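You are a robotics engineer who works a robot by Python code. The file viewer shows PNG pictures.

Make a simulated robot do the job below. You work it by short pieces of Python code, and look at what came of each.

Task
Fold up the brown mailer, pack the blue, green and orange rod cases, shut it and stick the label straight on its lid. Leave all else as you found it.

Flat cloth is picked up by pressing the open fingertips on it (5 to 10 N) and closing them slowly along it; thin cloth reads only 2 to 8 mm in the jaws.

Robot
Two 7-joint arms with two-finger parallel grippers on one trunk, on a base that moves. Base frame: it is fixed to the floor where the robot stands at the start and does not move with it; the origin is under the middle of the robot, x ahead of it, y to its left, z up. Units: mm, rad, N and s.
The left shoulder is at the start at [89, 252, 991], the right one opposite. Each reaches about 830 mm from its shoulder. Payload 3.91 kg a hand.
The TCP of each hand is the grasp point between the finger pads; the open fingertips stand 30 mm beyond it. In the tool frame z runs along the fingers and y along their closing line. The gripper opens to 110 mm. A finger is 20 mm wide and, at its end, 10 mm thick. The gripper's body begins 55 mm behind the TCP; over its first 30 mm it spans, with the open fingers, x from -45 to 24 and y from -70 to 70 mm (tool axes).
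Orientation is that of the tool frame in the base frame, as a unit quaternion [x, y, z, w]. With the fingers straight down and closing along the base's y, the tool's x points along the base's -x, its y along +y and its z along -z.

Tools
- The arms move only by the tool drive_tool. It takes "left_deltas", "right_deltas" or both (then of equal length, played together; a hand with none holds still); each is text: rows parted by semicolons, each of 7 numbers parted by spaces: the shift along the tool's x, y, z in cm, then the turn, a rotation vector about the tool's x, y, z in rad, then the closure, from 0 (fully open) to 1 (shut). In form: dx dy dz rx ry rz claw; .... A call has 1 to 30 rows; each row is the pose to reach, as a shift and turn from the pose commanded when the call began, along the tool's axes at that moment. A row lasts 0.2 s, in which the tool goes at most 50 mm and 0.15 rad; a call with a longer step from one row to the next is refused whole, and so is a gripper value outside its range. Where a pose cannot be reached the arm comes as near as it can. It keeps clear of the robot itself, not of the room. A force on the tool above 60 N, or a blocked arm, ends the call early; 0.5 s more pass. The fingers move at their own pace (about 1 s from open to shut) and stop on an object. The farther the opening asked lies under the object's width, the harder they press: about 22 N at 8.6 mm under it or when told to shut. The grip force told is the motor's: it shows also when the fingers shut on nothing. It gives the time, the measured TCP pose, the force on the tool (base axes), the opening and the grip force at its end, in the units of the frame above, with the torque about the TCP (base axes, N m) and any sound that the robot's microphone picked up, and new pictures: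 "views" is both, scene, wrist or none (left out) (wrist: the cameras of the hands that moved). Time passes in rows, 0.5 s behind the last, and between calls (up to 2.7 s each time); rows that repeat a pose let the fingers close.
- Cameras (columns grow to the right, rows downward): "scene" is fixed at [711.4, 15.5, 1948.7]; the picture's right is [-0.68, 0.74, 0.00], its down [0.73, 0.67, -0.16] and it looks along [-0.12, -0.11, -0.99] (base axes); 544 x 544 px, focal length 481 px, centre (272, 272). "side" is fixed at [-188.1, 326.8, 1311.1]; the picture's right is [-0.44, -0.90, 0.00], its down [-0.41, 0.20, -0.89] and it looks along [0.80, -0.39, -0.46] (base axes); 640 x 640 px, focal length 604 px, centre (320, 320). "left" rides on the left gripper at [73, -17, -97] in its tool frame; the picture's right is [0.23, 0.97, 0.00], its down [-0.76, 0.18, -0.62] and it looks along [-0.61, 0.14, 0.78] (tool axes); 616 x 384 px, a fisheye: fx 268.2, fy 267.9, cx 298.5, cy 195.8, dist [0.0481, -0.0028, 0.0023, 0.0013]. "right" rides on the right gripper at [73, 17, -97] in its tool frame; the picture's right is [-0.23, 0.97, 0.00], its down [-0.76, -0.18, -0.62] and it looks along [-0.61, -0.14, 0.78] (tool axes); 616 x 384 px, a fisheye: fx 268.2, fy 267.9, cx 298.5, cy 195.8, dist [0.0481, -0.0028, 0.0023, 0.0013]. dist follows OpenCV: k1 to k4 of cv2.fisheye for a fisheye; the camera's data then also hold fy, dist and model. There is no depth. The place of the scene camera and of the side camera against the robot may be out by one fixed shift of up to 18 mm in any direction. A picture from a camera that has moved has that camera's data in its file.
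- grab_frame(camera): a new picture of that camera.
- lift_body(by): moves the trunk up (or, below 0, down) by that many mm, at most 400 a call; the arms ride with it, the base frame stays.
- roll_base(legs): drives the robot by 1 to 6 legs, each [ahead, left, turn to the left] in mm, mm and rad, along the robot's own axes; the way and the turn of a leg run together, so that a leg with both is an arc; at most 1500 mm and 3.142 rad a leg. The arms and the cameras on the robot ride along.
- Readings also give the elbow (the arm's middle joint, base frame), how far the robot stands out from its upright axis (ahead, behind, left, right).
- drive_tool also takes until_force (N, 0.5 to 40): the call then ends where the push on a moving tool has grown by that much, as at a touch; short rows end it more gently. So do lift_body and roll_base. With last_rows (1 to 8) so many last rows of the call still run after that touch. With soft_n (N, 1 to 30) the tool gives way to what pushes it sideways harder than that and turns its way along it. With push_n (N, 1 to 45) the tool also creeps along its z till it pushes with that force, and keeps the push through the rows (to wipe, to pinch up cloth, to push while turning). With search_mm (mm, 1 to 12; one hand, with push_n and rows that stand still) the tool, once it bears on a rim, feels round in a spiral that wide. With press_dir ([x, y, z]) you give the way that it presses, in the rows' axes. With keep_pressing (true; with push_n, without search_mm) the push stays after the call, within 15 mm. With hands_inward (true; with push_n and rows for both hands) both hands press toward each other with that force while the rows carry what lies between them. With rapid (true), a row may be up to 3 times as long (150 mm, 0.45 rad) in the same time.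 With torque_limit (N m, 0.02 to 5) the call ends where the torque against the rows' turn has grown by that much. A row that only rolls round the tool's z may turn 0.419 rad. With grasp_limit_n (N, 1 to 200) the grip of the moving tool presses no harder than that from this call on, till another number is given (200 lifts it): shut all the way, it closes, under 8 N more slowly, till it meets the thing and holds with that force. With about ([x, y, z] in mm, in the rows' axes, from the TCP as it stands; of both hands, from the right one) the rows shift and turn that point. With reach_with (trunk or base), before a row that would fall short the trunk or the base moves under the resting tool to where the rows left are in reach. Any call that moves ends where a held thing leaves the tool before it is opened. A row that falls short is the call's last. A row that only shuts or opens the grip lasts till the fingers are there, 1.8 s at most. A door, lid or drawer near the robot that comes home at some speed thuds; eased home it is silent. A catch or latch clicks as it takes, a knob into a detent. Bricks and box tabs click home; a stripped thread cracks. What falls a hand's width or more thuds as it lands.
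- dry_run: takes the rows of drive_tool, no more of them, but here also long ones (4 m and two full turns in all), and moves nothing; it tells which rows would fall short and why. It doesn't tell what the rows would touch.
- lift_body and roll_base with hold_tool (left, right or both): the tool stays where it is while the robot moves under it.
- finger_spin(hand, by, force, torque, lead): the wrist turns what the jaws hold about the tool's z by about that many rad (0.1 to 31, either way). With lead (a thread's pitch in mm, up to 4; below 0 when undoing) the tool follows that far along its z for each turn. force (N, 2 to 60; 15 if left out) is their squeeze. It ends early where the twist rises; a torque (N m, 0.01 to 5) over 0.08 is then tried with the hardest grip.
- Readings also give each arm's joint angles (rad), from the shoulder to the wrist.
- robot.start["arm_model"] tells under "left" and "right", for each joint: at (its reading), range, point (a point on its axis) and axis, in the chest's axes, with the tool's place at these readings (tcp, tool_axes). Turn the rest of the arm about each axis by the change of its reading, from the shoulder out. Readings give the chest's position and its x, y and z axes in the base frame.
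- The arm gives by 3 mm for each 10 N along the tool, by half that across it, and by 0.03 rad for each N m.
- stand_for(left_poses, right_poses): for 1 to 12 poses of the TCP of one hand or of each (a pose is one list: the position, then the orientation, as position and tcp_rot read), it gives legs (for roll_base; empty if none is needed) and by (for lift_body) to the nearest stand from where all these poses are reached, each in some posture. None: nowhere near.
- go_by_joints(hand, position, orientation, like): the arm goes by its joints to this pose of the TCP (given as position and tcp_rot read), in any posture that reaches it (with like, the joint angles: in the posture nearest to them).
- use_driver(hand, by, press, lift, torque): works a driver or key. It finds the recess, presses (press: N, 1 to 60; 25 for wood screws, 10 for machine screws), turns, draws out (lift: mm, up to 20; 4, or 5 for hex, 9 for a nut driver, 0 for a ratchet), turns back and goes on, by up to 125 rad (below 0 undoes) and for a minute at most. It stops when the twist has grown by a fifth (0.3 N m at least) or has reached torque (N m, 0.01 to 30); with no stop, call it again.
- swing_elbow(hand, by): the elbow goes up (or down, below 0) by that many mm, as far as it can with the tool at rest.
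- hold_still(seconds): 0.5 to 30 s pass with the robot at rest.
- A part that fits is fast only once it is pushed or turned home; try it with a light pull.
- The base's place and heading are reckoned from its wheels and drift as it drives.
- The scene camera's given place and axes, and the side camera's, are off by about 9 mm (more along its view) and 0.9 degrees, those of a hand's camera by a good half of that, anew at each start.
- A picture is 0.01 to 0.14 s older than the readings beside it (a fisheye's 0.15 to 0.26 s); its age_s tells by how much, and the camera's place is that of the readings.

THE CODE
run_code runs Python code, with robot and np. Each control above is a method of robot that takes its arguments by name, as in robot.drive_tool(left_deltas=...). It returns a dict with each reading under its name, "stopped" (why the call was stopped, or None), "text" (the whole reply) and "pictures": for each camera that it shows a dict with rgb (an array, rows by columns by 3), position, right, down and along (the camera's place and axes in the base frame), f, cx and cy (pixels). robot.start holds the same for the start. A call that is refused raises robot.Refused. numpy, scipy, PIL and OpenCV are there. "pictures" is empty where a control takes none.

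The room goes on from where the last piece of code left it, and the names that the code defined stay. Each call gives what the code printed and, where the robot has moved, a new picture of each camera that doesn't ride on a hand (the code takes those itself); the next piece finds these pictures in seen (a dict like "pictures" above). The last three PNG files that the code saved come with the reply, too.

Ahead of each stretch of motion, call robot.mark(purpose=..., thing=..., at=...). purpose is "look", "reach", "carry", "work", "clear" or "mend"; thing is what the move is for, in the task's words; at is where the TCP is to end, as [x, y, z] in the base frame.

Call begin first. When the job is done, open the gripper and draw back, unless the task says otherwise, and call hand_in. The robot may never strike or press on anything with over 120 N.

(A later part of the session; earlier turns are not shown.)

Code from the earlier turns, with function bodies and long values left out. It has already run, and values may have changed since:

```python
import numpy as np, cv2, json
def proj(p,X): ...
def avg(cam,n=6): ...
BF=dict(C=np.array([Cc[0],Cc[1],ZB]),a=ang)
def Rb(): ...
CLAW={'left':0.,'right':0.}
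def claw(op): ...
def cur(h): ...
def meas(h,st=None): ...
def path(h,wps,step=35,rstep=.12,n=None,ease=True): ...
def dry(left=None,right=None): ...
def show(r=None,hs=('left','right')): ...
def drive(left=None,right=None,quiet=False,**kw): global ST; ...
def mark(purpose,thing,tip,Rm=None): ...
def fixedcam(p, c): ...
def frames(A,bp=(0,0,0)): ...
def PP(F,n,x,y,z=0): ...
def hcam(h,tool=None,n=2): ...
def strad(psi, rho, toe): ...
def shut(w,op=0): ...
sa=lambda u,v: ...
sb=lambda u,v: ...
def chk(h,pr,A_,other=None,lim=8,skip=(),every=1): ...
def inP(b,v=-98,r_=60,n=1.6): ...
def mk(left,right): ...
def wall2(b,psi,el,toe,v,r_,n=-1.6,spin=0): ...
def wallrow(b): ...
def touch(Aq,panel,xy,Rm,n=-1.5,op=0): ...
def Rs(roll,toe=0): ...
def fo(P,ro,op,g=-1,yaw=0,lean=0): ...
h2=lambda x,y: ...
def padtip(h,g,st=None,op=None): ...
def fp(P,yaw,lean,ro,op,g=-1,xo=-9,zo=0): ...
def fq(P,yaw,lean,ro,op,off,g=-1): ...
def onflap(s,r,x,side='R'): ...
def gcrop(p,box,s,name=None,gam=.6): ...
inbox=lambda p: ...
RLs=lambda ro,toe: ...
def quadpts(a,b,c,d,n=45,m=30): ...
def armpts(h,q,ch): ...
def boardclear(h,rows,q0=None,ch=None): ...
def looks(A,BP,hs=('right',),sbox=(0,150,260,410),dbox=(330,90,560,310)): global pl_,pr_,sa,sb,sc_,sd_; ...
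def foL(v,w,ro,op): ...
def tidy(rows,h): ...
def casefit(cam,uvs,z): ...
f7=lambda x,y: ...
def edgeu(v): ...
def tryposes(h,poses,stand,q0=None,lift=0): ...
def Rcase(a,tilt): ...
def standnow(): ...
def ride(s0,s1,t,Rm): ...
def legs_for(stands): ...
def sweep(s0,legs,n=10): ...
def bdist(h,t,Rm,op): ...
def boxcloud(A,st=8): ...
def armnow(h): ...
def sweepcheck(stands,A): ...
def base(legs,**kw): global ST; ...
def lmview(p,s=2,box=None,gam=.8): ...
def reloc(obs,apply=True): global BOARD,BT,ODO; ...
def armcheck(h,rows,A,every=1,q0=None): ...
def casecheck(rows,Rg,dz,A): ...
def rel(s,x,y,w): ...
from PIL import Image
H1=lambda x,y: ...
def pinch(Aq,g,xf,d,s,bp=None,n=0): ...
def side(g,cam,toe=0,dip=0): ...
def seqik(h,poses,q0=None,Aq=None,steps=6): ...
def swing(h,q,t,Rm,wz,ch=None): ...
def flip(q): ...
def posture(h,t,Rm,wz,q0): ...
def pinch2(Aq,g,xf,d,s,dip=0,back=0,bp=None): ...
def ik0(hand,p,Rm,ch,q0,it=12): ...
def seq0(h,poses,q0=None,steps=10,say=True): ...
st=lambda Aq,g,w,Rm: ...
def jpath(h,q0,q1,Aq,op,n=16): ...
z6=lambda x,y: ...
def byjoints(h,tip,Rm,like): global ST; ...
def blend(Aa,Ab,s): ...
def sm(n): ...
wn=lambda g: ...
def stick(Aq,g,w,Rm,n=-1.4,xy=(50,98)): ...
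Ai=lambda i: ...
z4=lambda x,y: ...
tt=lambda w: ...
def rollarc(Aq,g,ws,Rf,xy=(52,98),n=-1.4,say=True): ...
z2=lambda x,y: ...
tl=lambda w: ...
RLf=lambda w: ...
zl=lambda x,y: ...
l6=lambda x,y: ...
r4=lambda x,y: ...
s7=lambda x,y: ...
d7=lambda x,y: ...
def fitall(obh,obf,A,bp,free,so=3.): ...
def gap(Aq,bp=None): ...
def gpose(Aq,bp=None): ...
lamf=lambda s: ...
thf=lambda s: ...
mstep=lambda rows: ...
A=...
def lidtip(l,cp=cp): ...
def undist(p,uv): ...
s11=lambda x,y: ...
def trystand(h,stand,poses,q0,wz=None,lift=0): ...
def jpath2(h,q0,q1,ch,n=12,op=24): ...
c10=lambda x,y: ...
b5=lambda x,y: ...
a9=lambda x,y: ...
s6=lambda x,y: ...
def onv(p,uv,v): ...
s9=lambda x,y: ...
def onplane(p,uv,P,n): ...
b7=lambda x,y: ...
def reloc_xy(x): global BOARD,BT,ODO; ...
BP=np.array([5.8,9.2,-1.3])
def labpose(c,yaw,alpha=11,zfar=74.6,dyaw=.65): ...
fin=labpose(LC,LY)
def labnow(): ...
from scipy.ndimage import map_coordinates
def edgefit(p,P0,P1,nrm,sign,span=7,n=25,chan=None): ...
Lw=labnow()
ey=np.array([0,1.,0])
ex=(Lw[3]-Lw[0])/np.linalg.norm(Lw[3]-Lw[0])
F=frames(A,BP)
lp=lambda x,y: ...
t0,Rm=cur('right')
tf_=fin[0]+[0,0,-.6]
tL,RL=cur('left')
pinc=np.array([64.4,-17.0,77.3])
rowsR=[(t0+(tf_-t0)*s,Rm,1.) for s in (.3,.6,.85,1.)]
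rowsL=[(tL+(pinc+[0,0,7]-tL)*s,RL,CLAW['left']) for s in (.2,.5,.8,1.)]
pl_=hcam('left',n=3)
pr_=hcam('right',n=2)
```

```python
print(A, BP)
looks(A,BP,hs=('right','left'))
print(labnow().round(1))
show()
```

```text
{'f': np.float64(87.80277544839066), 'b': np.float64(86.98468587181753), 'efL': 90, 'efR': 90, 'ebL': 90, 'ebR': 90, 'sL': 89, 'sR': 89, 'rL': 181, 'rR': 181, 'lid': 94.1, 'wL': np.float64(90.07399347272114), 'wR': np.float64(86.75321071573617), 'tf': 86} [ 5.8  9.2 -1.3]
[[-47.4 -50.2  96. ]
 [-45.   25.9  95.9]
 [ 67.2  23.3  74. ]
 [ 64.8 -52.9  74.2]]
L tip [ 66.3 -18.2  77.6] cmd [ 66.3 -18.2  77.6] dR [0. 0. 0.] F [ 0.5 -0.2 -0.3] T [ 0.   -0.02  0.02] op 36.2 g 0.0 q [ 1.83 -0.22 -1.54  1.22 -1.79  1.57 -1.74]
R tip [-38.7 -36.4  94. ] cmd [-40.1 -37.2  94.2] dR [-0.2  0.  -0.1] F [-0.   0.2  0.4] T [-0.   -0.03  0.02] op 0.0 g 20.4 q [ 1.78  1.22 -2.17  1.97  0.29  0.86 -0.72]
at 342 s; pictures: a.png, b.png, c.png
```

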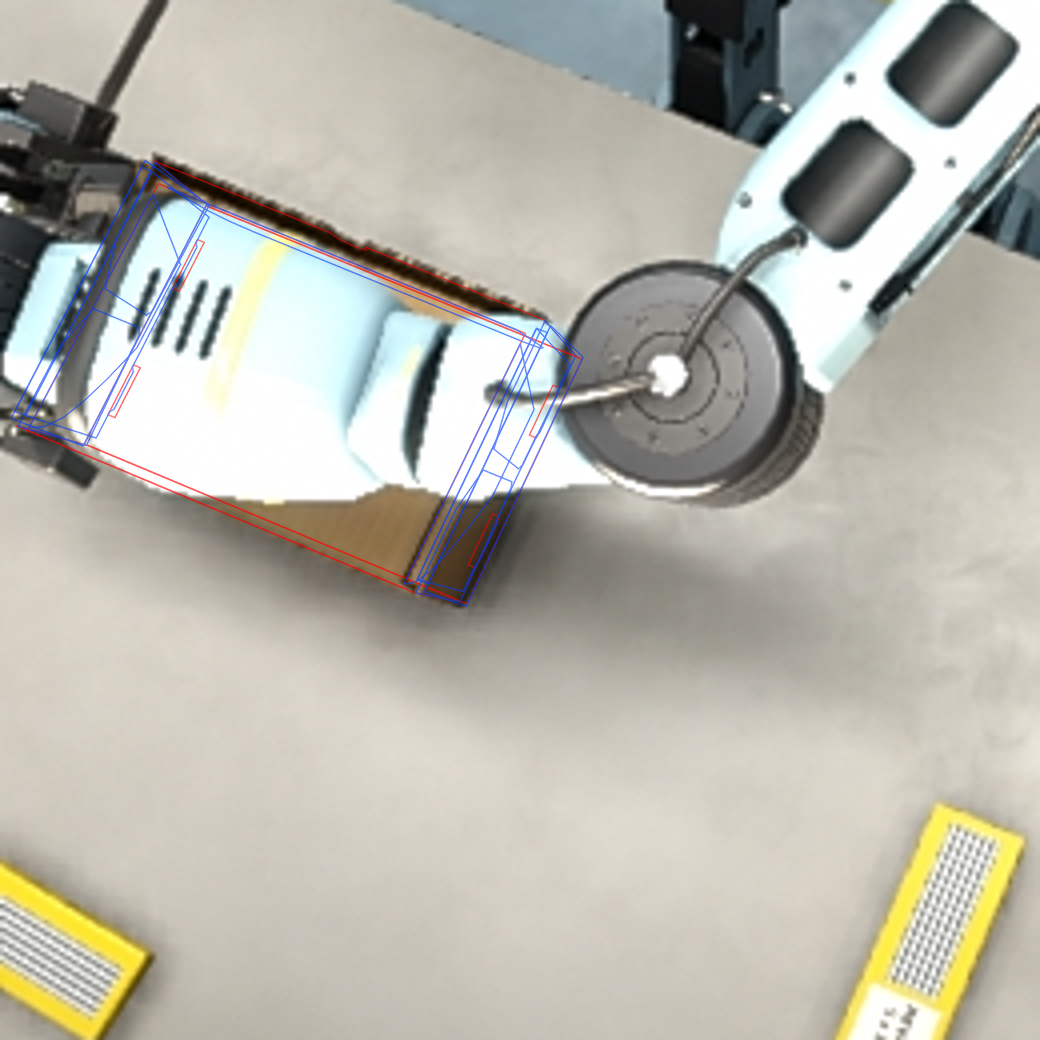

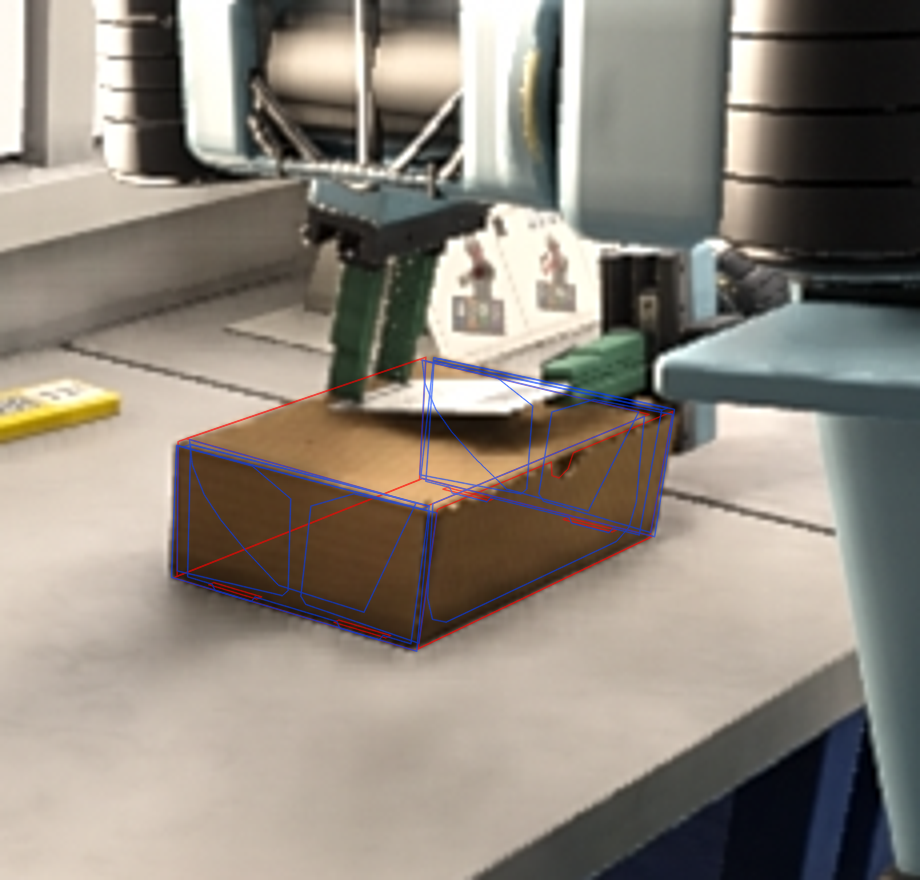

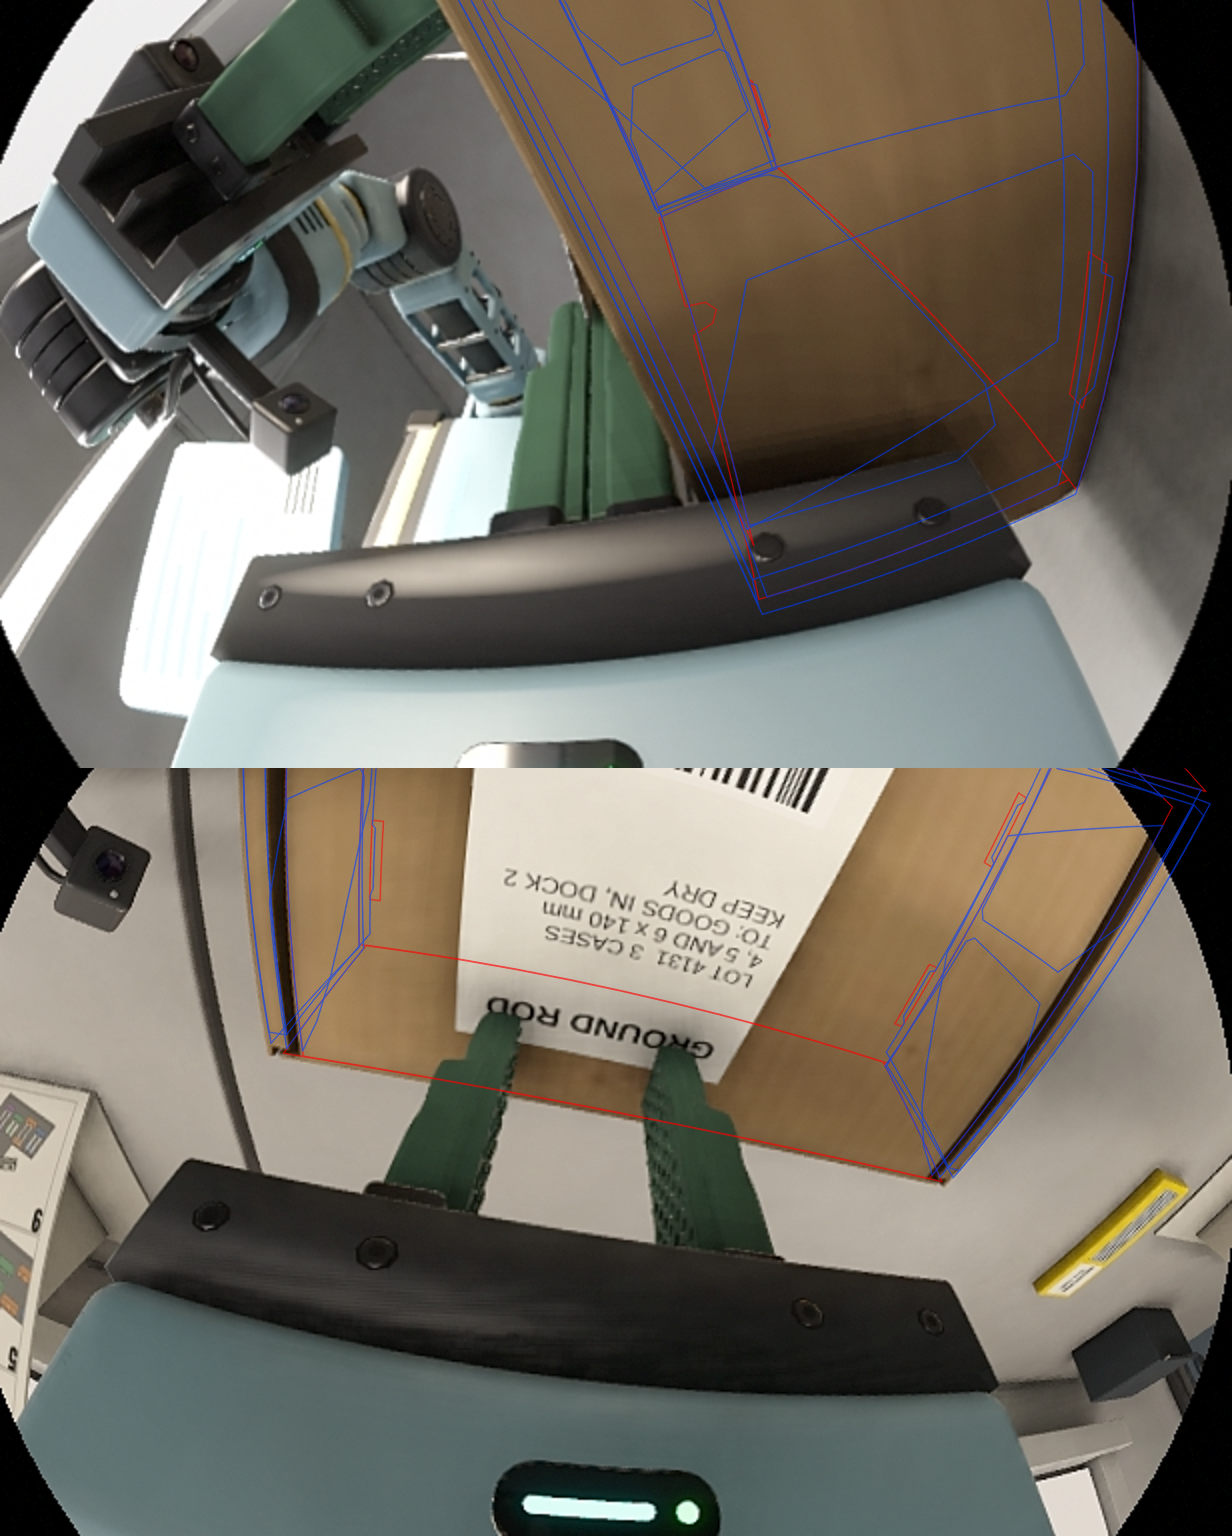

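```python
t,Rm=cur('left')
mark('work','label',t+[0,0,-2.5],Rm)
rows=[(t+[0,0,-1.3],Rm,CLAW['left']),(t+[0,0,-2.5],Rm,CLAW['left']),(t+[0,0,-2.5],Rm,CLAW['left'])]
drive(left=rows)
pl_=hcam('left'); pr_=hcam('right')
Image.fromarray(np.vstack([np.array(Image.fromarray(p['rgb'].astype(np.uint8)).resize((1232,768),Image.LANCZOS)) for p in (pl_,pr_)])).save('c.png')
```

```text
>> left joints allow a turn about the tool's z of: [1.222, -4.887] | stops so far: 2
L tip [ 66.2 -18.3  77.4] cmd [ 66.3 -18.2  75.1] dR [-0.2  0.  -0.1] F [-0.1  0.   6.9] T [ 0.03  0.03 -0.01] op 36.2 g 0.0 q [ 1.83 -0.22 -1.54  1.22 -1.8   1.57 -1.74]
R tip [-38.8 -36.5  93.9] cmd [-40.1 -37.2  94.2] dR [-0.2  0.  -0.1] F [-0.  -0.5 -1. ] T [-0.01 -0.04  0.02] op 0.0 g 21.2 q [ 1.78  1.22 -2.17  1.97  0.29  0.86 -0.72]
at 343 s; pictures: scene, side, c.png
```

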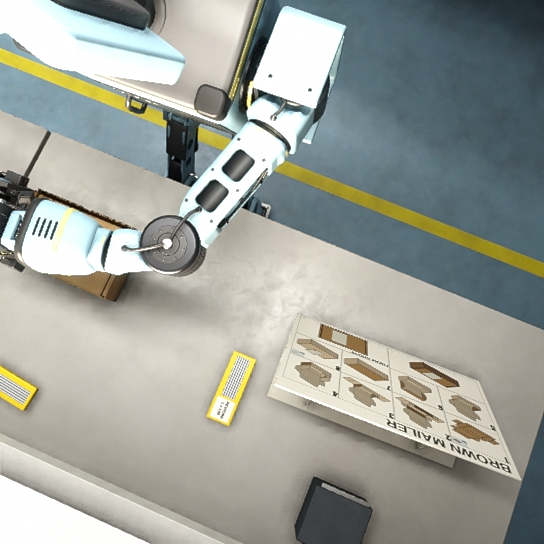

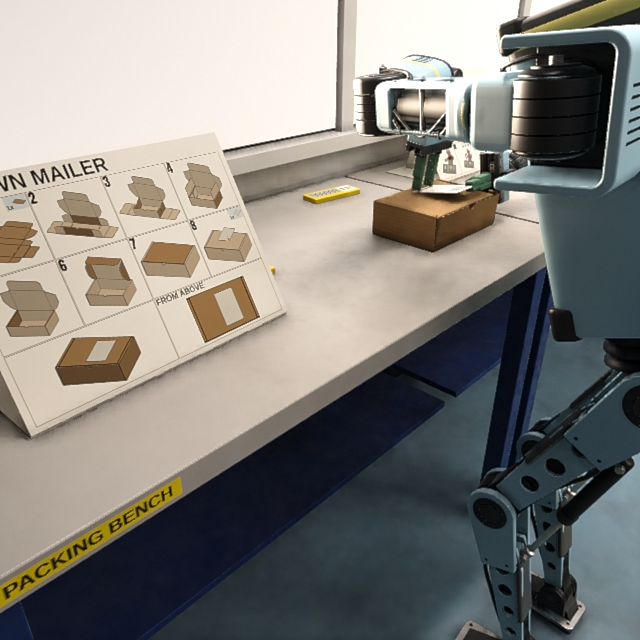

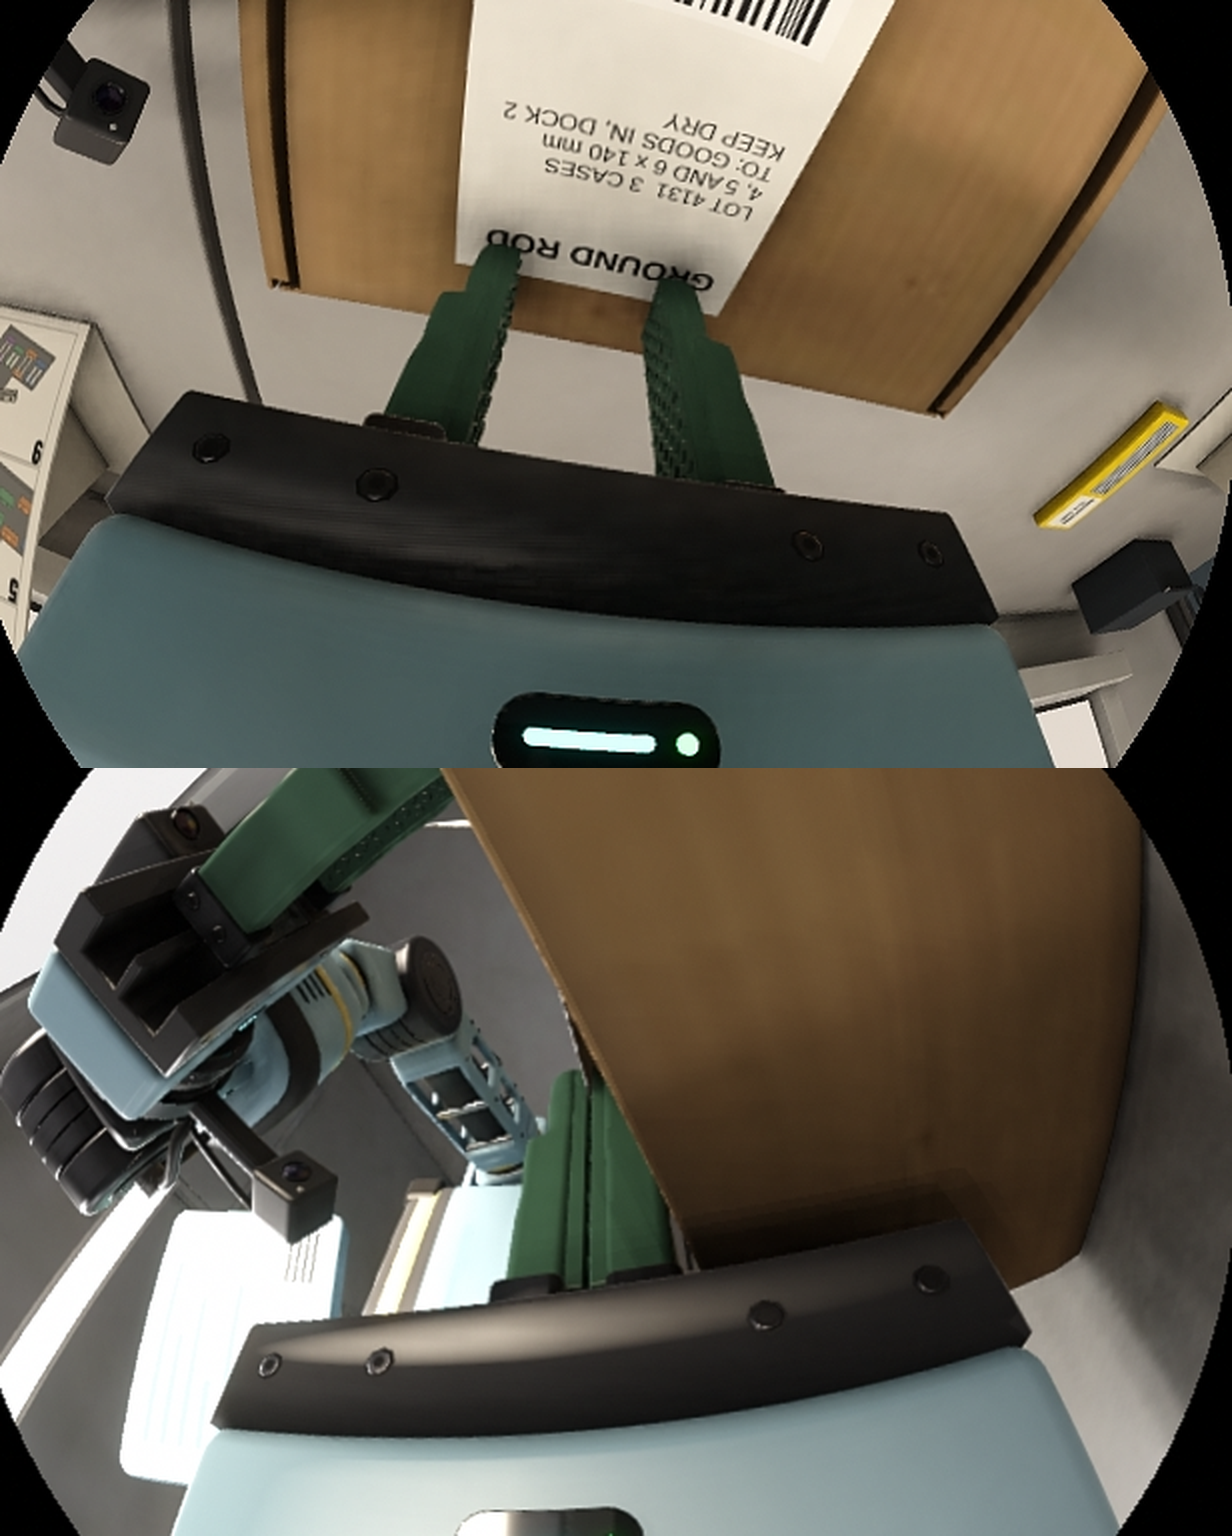

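```python
t,Rm=cur('right')
ex=np.array([-np.cos(np.radians(-1.9)),-np.sin(np.radians(-1.9)),0.])
t1=t+[0,0,3.0]
mark('clear','label',t1+34*ex,Rm)
c7=claw(7.5)
rows=[(t+[0,0,1.5],Rm,c7),(t1,Rm,c7),(t1,Rm,c7)]
for s in (2,6,11,17,23,29,34):
    rows.append((t1+s*ex+[0,0,0.02*s],Rm,c7))
print(dry(right=rows) if True else '')
drive(right=rows)
pl_=hcam('left'); pr_=hcam('right')
Image.fromarray(np.vstack([np.array(Image.fromarray(p['rgb'].astype(np.uint8)).resize((1232,768),Image.LANCZOS)) for p in (pl_,pr_)])).save('c.png')
sd_=fixedcam(avg('side',2),'side')
Image.fromarray(sd_['rgb'].astype(np.uint8)).crop((350,130,530,270)).resize((1080,840),Image.LANCZOS).save('b.png')
```

```text
every row is in reach
{'stopped': None, 'text': 'every row is in reach', 'every row is in reach': '', 'pictures': {}}
  >> right joints allow a turn about the tool's z of: [3.84, -2.443] | stops so far: 2
L tip [ 65.7 -18.5  75.3] cmd [ 66.3 -18.2  75.1] dR [-0.2  0.  -0.1] F [-1.   0.   2.6] T [-0.03  0.05  0.01] op 35.8 g 0.1 q [ 1.83 -0.21 -1.54  1.22 -1.8   1.57 -1.74]
R tip [-73.3 -34.7  99.2] cmd [-74.1 -36.   97.8] dR [-0.2 -0.  -0.2] F [0.3 0.1 0.7] T [-0.    0.04 -0.02] op 8.1 g 0.0 q [ 1.73  1.31 -2.14  2.09  0.23  0.81 -0.72]
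at 345 s; pictures: scene, side, c.png, b.png
```

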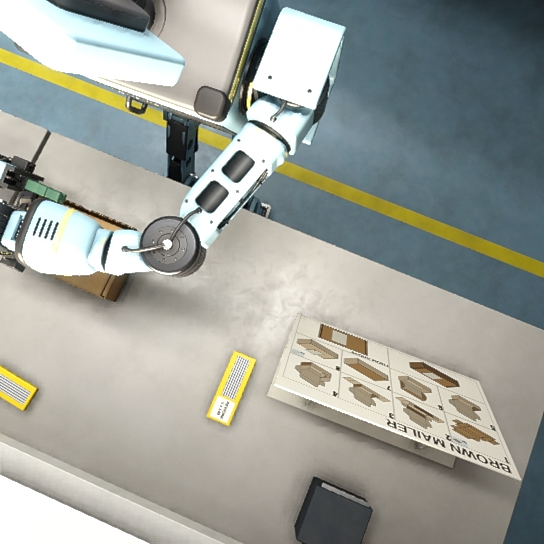

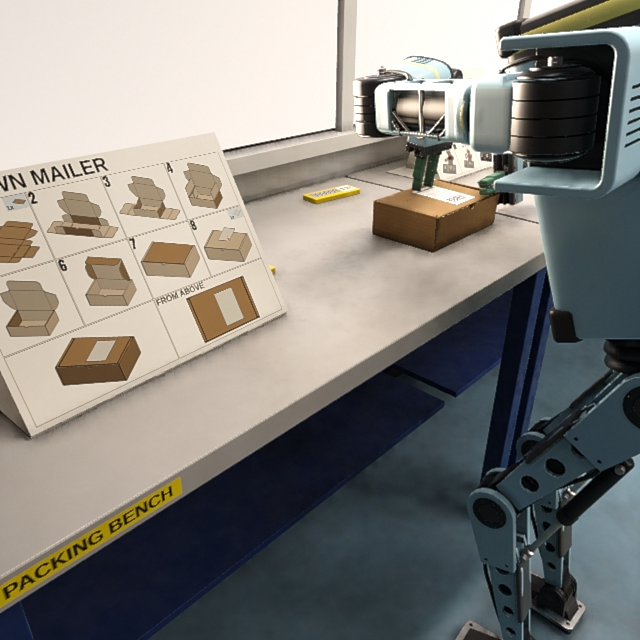

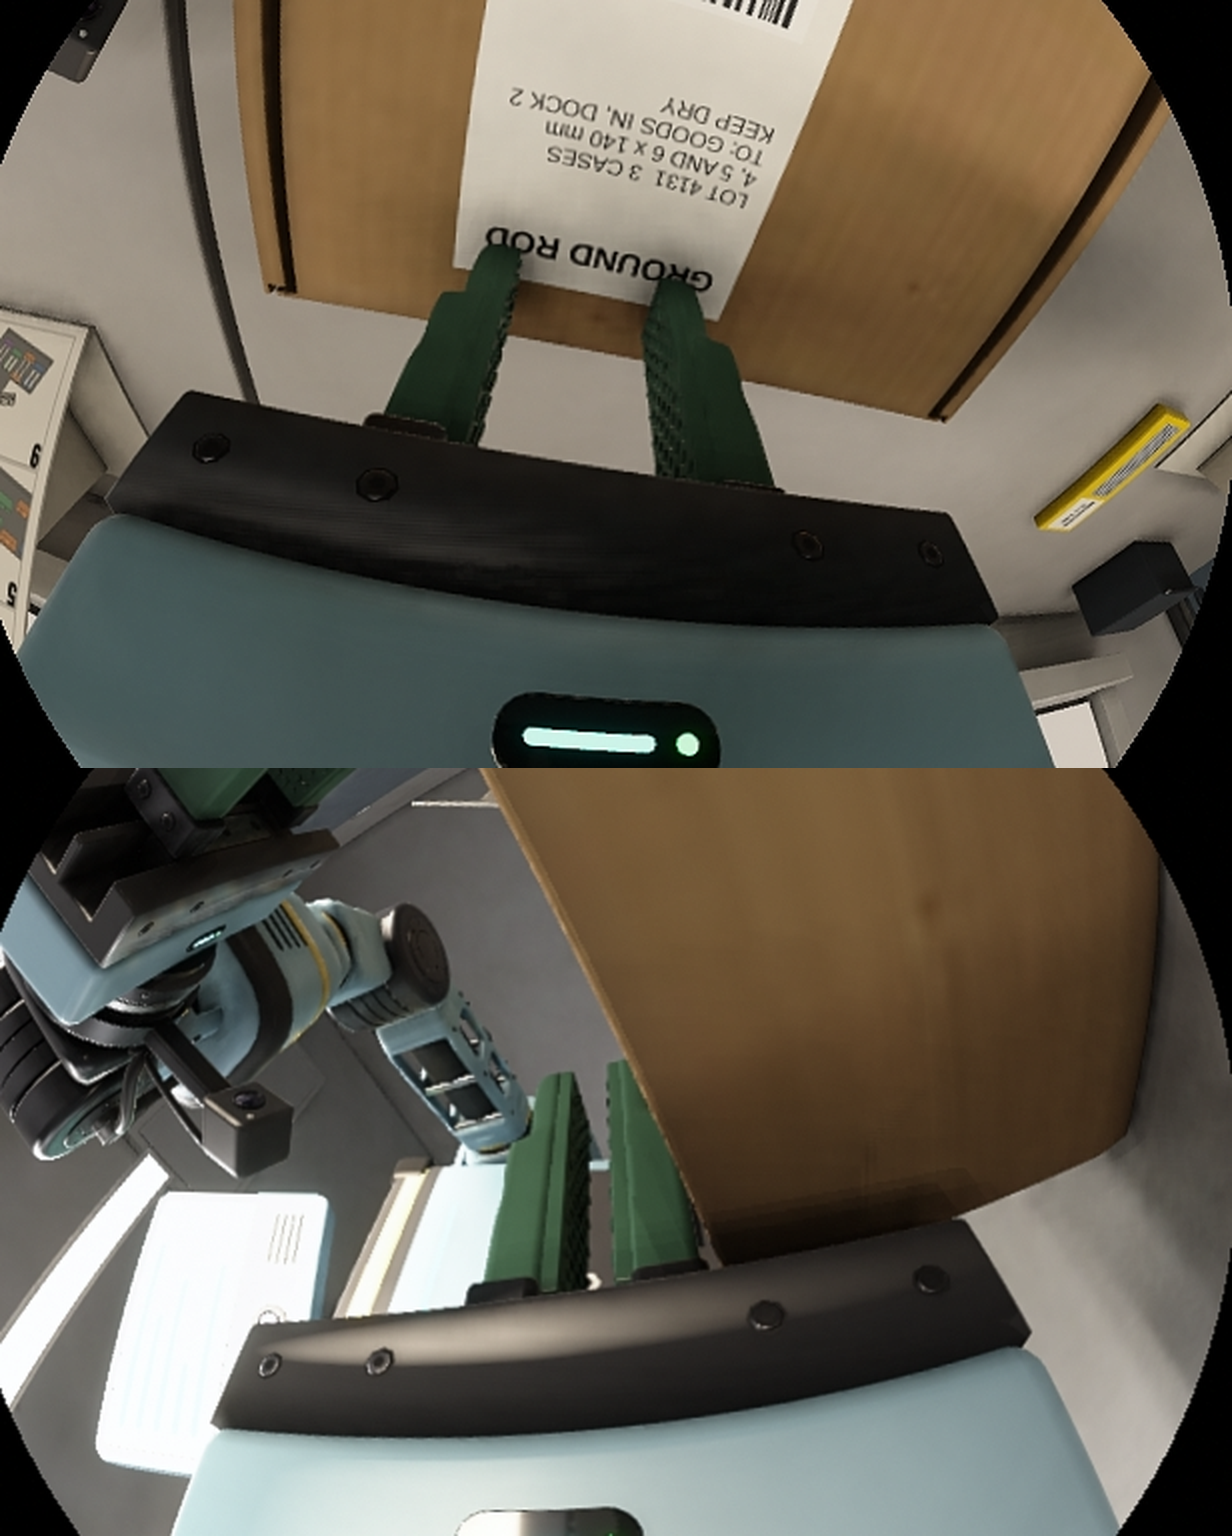

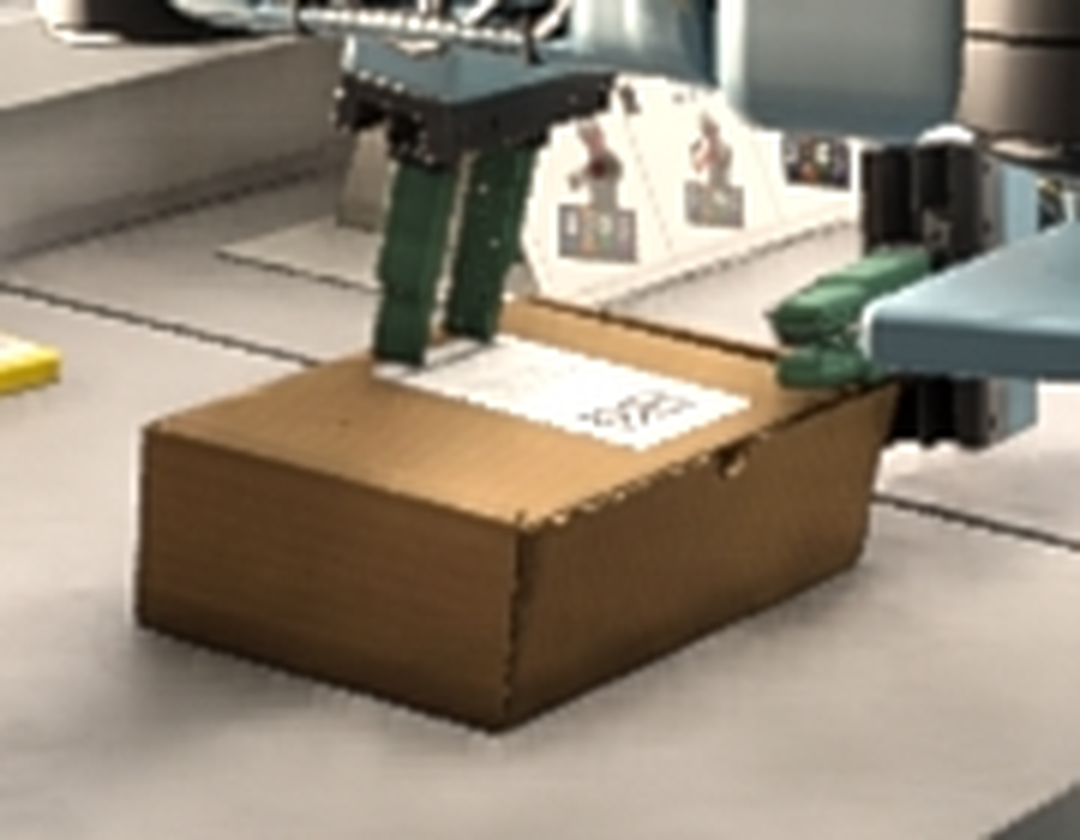

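```python
pl_=hcam('left',n=3)
def lidw(u): return 72+(u+65)/150*2.9
def E(u0,v0,u1,v1,nrm,sign,dz=0.3,chan=2,span=6):
    return edgefit(pl_,np.array([u0,v0,lidw(u0)+dz]),np.array([u1,v1,lidw(u1)+dz]),np.array(nrm,float),sign,span=span,chan=chan)
print('label left ',E(-10,25,58,23.3,[0,1,0],-1))
print('label right',E(-10,-51,58,-53,[0,1,0],1))
print('label far  ',E(66,-30,66.5,-3,[1,0,0],-1))
print('lid hinge L',E(86,30,87.5,110,[1,0,0],1))
print('lid hinge R',E(83,-100,84,-60,[1,0,0],1))
print('lid hinge all',E(83,-100,87.5,110,[1,0,0],1))
print('lid left edge',E(-5,120,78,118,[0,1,0],-1,chan=0))
print('lid right edge',E(-5,-101,78,-103,[0,1,0],1,chan=0))
# rectified top view
def topview(p,u0=-80,u1=100,v0=-130,v1=145,s=4):
    us=np.arange(u1,u0,-1/s); vs=np.arange(v1,v0,-1/s); U,V=np.meshgrid(us,vs,indexing='ij')
    X=np.stack([U,V,lidw(U)],-1).reshape(-1,3); uv=proj(p,X@Rb().T+BF['C'])
    im=np.stack([map_coordinates(p['rgb'][:,:,c].astype(float),[uv[:,1]-.5,uv[:,0]-.5],order=1) for c in range(3)],-1).reshape(len(us),len(vs),3)
    return im.clip(0,255).astype(np.uint8)
Image.fromarray(topview(pl_)).save('a.png')
Image.fromarray(sd_['rgb'].astype(np.uint8)).crop((160,260,290,360)).resize((1040,800),Image.LANCZOS).save('b.png')
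```

```text
label left  (array([23.8, 22. , 74. ]), np.float64(-1.37), 24, np.float64(0.06))
label right (array([ 25.8, -53. ,  74.1]), np.float64(-1.97), 20, np.float64(0.1))
label far   (array([ 65.8, -16.5,  74.8]), np.float64(-1.7), 25, np.float64(0.15))
lid hinge L (array([87.8, 73.3, 75.2]), np.float64(-1.46), 23, np.float64(0.15))
lid hinge R (array([ 84.4, -79.7,  75.2]), np.float64(-0.67), 23, np.float64(0.2))
lid hinge all (array([86.1,  4.6, 75.2]), np.float64(-1.27), 20, np.float64(0.74))
lid left edge (array([ 36.5, 113.7,  74.3]), np.float64(-0.56), 25, np.float64(0.09))
lid right edge (array([  39.5, -102. ,   74.3]), np.float64(-1.98), 21, np.float64(0.07))
at 345 s; pictures: a.png, b.png
```

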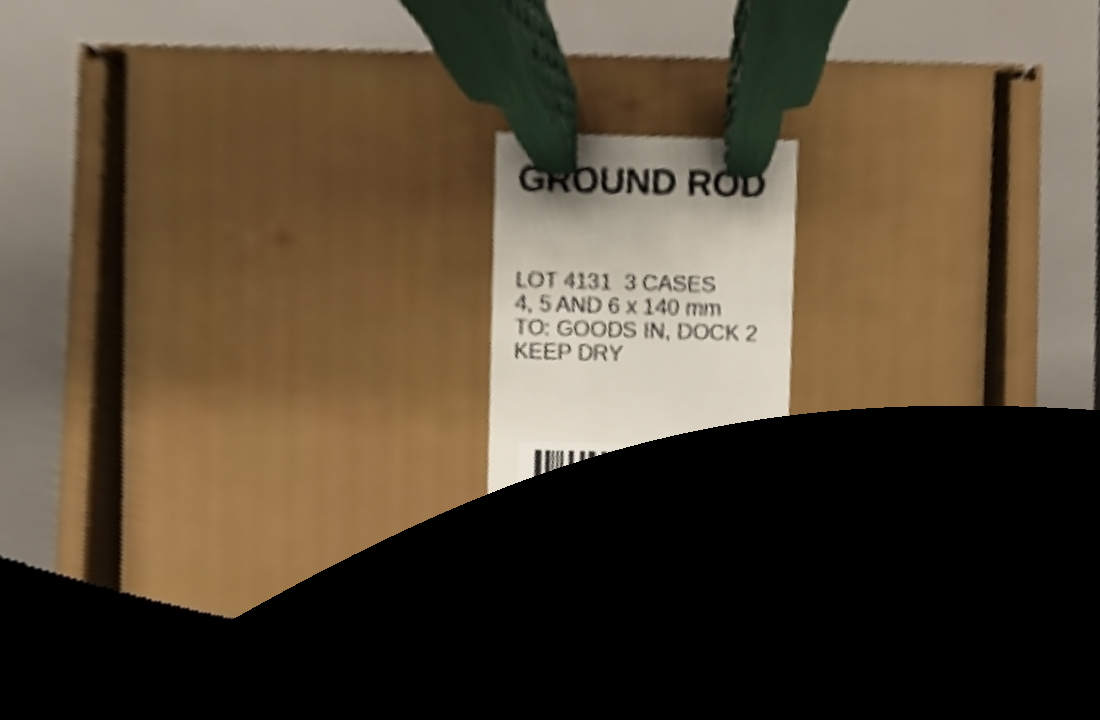

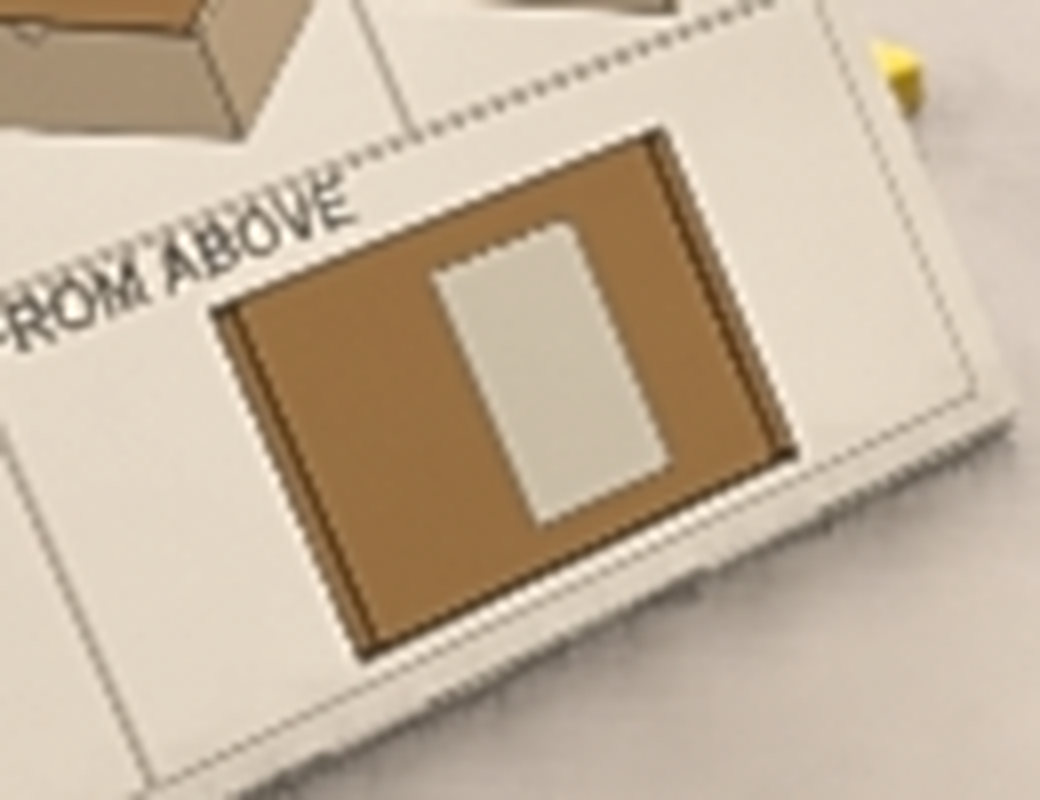

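```python
t,Rm=cur('right')
PK=np.array([-125,-175,185.])
rowsR=tidy(path('right',[(t+[-10,-35,16],Rm,7.5),(t+[-28,-90,50],Rm,35),(PK,Rm,110)],step=30),'right')
print(len(rowsR)); 
for r_ in rowsR: print(r_[0].round(0), round(110*(1-r_[2]),1))
dry(right=rowsR)
seq0('right',[(r_[0],r_[1]) for r_ in rowsR[::2]+rowsR[-1:]])
```

```text
9
[-78. -51. 104.] 7.5
[-83. -68. 112.] 7.5
[-89. -86. 122.] 14.8
[ -95. -107.  135.] 24.7
[-102. -126.  148.] 35.0
[-109. -142.  159.] 57.1
[-115. -156.  169.] 77.0
[-120. -166.  178.] 94.3
[-125. -175.  185.] 110.0
every row is in reach
[-78 -51 104] d374 e0/0.00 board fa240 h234 low37 el [-258 -443  293] q [ 1.76  1.36 -2.15  2.09  0.18  0.86 -0.68]
[-89 -86 122] d372 e0/0.00 board fa251 h229 low55 el [-298 -453  304] q [ 1.82  1.49 -2.15  2.1   0.08  0.95 -0.56]
[-102 -126  148] d372 e0/0.00 board fa272 h236 low80 el [-347 -457  311] q [ 1.86  1.65 -2.11  2.1  -0.02  1.08 -0.42]
[-115 -156  169] d373 e0/0.00 board fa292 h249 low102 el [-382 -456  315] q [ 1.88  1.76 -2.05  2.09 -0.07  1.18 -0.32]
[-125 -175  185] d375 e0/0.00 board fa308 h264 low118 el [-405 -452  317] q [ 1.89  1.83 -2.    2.09 -0.09  1.26 -0.25]
[-125 -175  185] d375 e0/0.00 board fa308 h264 low118 el [-405 -452  317] q [ 1.89  1.83 -2.    2.09 -0.09  1.26 -0.25]
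at 345 s; pictures: scene, side
```

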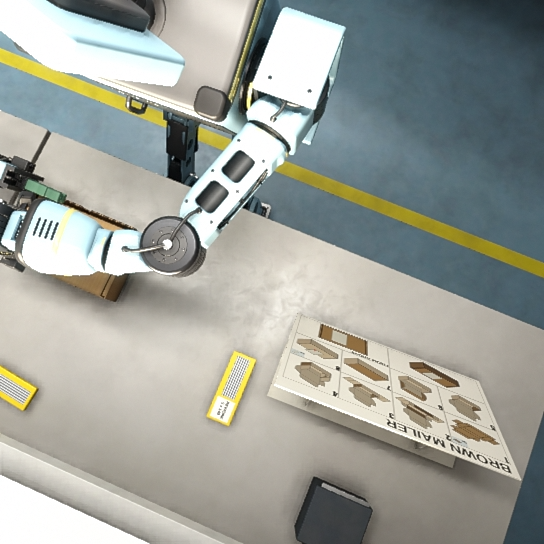

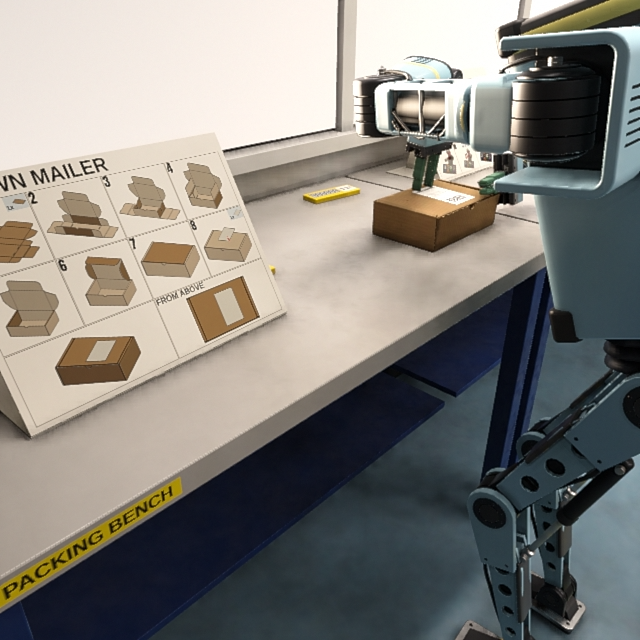

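```python
t,Rm=cur('right')
PK=np.array([-105,-172,185.])
rowsR=tidy(path('right',[(t+[-5,-35,16],Rm,7.5),(t+[-16,-90,50],Rm,35),(PK,Rm,110)],step=30),'right')
tl,Rl=cur('left'); n=len(rowsR)
rowsL=[(tl+[0,0,-3.6*min(1,(i+1)/4)],Rl,CLAW['left']) for i in range(n)]
mark('work','label',rowsL[-1][0],Rl)
drive(left=rowsL,right=rowsR)
pl_=hcam('left'); pr_=hcam('right')
Image.fromarray(np.vstack([np.array(Image.fromarray(p['rgb'].astype(np.uint8)).resize((1232,768),Image.LANCZOS)) for p in (pl_,pr_)])).save('c.png')
```

```text
>> left joints allow a turn about the tool's z of: [1.222, -4.887] | right joints allow a turn about the tool's z of: [3.316, -2.967] | stops so far: 2
L tip [ 65.6 -18.3  74.9] cmd [ 66.3 -18.2  71.5] dR [-0.2  0.  -0.1] F [-0.1  0.5  9.1] T [-0.01  0.05 -0.03] op 35.8 g 0.2 q [ 1.83 -0.21 -1.54  1.22 -1.8   1.57 -1.74]
R tip [-104.3 -170.3  185.9] cmd [-105. -172.  185.] dR [-0.3 -0.  -0.2] F [ 0.5 -0.3  0.2] T [ 0.02 -0.04  0.  ] op 110.0 g 0.1 q [ 1.86  1.77 -1.96  2.06 -0.06  1.22 -0.25]
at 347 s; pictures: scene, side, c.png
```

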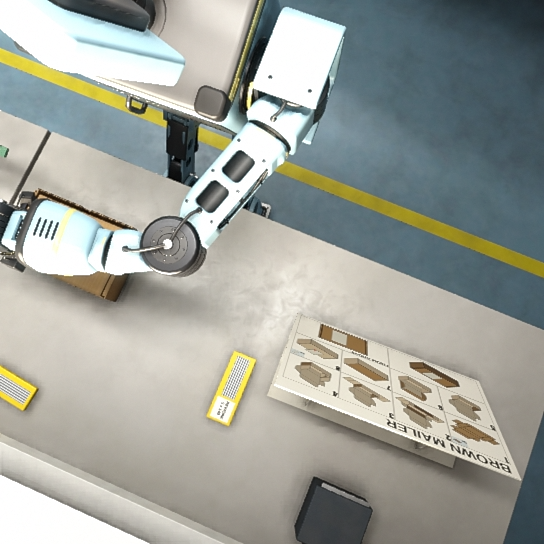

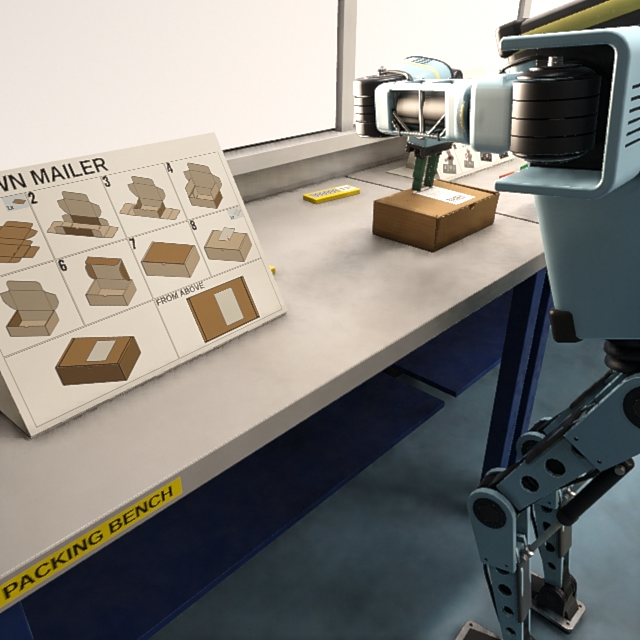

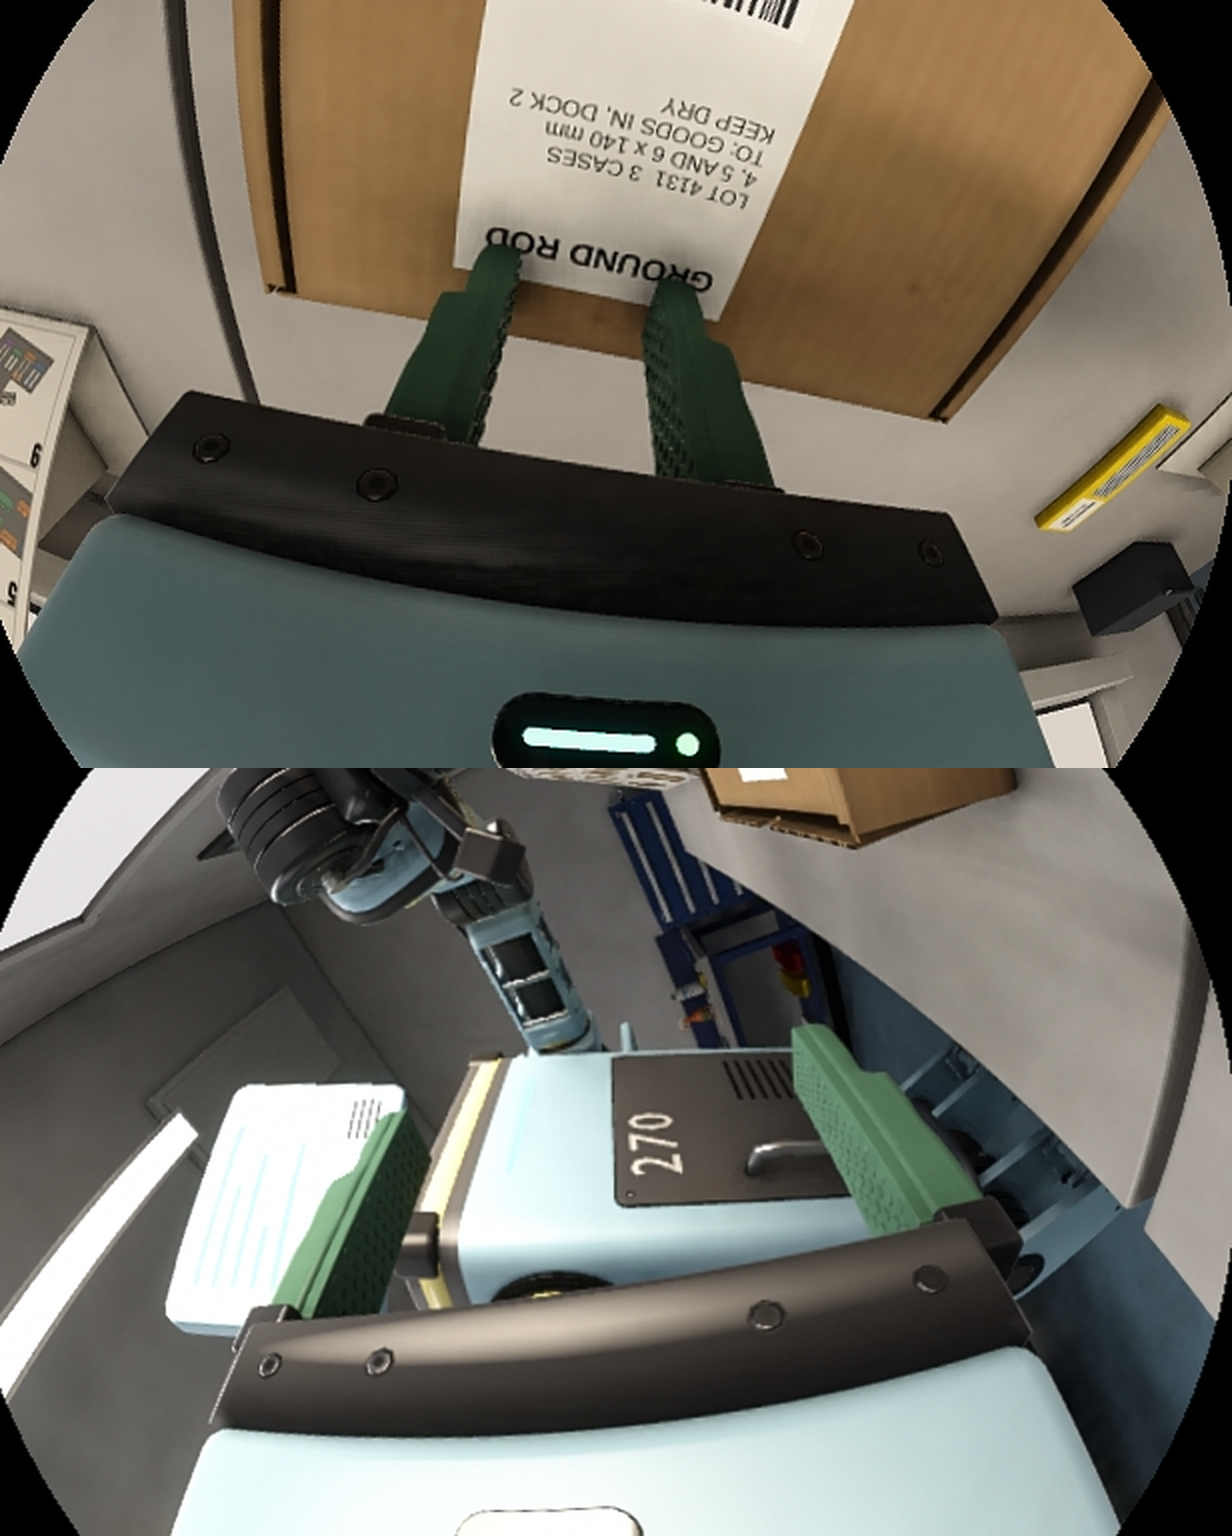

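```python
tl,Rl=cur('left')
def labv(u): return -16.5+(66-u)*np.tan(np.radians(1.6))
def dab(t0,u,op0,op1,press=5.5,up=9):
    z1=lidw(u)+0.8; P=np.array([u+10,labv(u),z1])
    z0=meas('left')[0][2] if t0 is None else t0[2]
    a=cur('left')[0] if t0 is None else t0
    rows=[(np.r_[a[:2],z0+3],Rl,claw(op0)),
          (np.r_[a[:2]+.15*(P-a)[:2],z0+up],Rl,claw(op0)),
          (np.r_[a[:2]+.55*(P-a)[:2],z1+up+2],Rl,claw(op1)),
          (np.r_[a[:2]+.9*(P-a)[:2],z1+up],Rl,claw(op1)),
          (P+[0,0,4],Rl,claw(op1)),(P+[0,0,0],Rl,claw(op1)),(P+[0,0,-press*.55],Rl,claw(op1)),(P+[0,0,-press],Rl,claw(op1)),(P+[0,0,-press],Rl,claw(op1)),(P+[0,0,-press],Rl,claw(op1))]
    return rows,P
r1,P1=dab(None,9,36,18)
r2,P2=dab(P1,-37,18,40)
dry(left=r1+r2)
seq0('left',[(P1,Rl),(P2,Rl)])
print(robot.start['arm_model']['left'] if False else '')
for r_ in r1+r2: print(r_[0].round(1), round(110*(1-r_[2]),1))
```

```text
every row is in reach
[ 19 -15  74] d527 e0/0.00 board fa199 h333 low73 el [-31 292 289] q [ 1.82 -0.18 -1.55  1.41 -1.8   1.6  -1.58]
[-27 -14  73] d497 e0/0.00 board fa197 h361 low72 el [-31 294 285] q [ 1.81 -0.18 -1.56  1.56 -1.81  1.63 -1.43]

[ 66.3 -18.2  77.9] 36.0
[ 59.2 -17.7  83.9] 36.0
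[ 40.3 -16.4  85.2] 18.0
[ 23.7 -15.2  83.2] 18.0
[ 19.  -14.9  78.2] 18.0
[ 19.  -14.9  74.2] 18.0
[ 19.  -14.9  71.2] 18.0
[ 19.  -14.9  68.7] 18.0
[ 19.  -14.9  68.7] 18.0
[ 19.  -14.9  68.7] 18.0
[ 19.  -14.9  77.2] 18.0
[ 12.1 -14.7  83.2] 18.0
[ -6.3 -14.2  84.3] 40.0
[-22.4 -13.8  82.3] 40.0
[-27.  -13.6  77.3] 40.0
[-27.  -13.6  73.3] 40.0
[-27.  -13.6  70.3] 40.0
[-27.  -13.6  67.8] 40.0
[-27.  -13.6  67.8] 40.0
[-27.  -13.6  67.8] 40.0
at 347 s; pictures: scene, side
```

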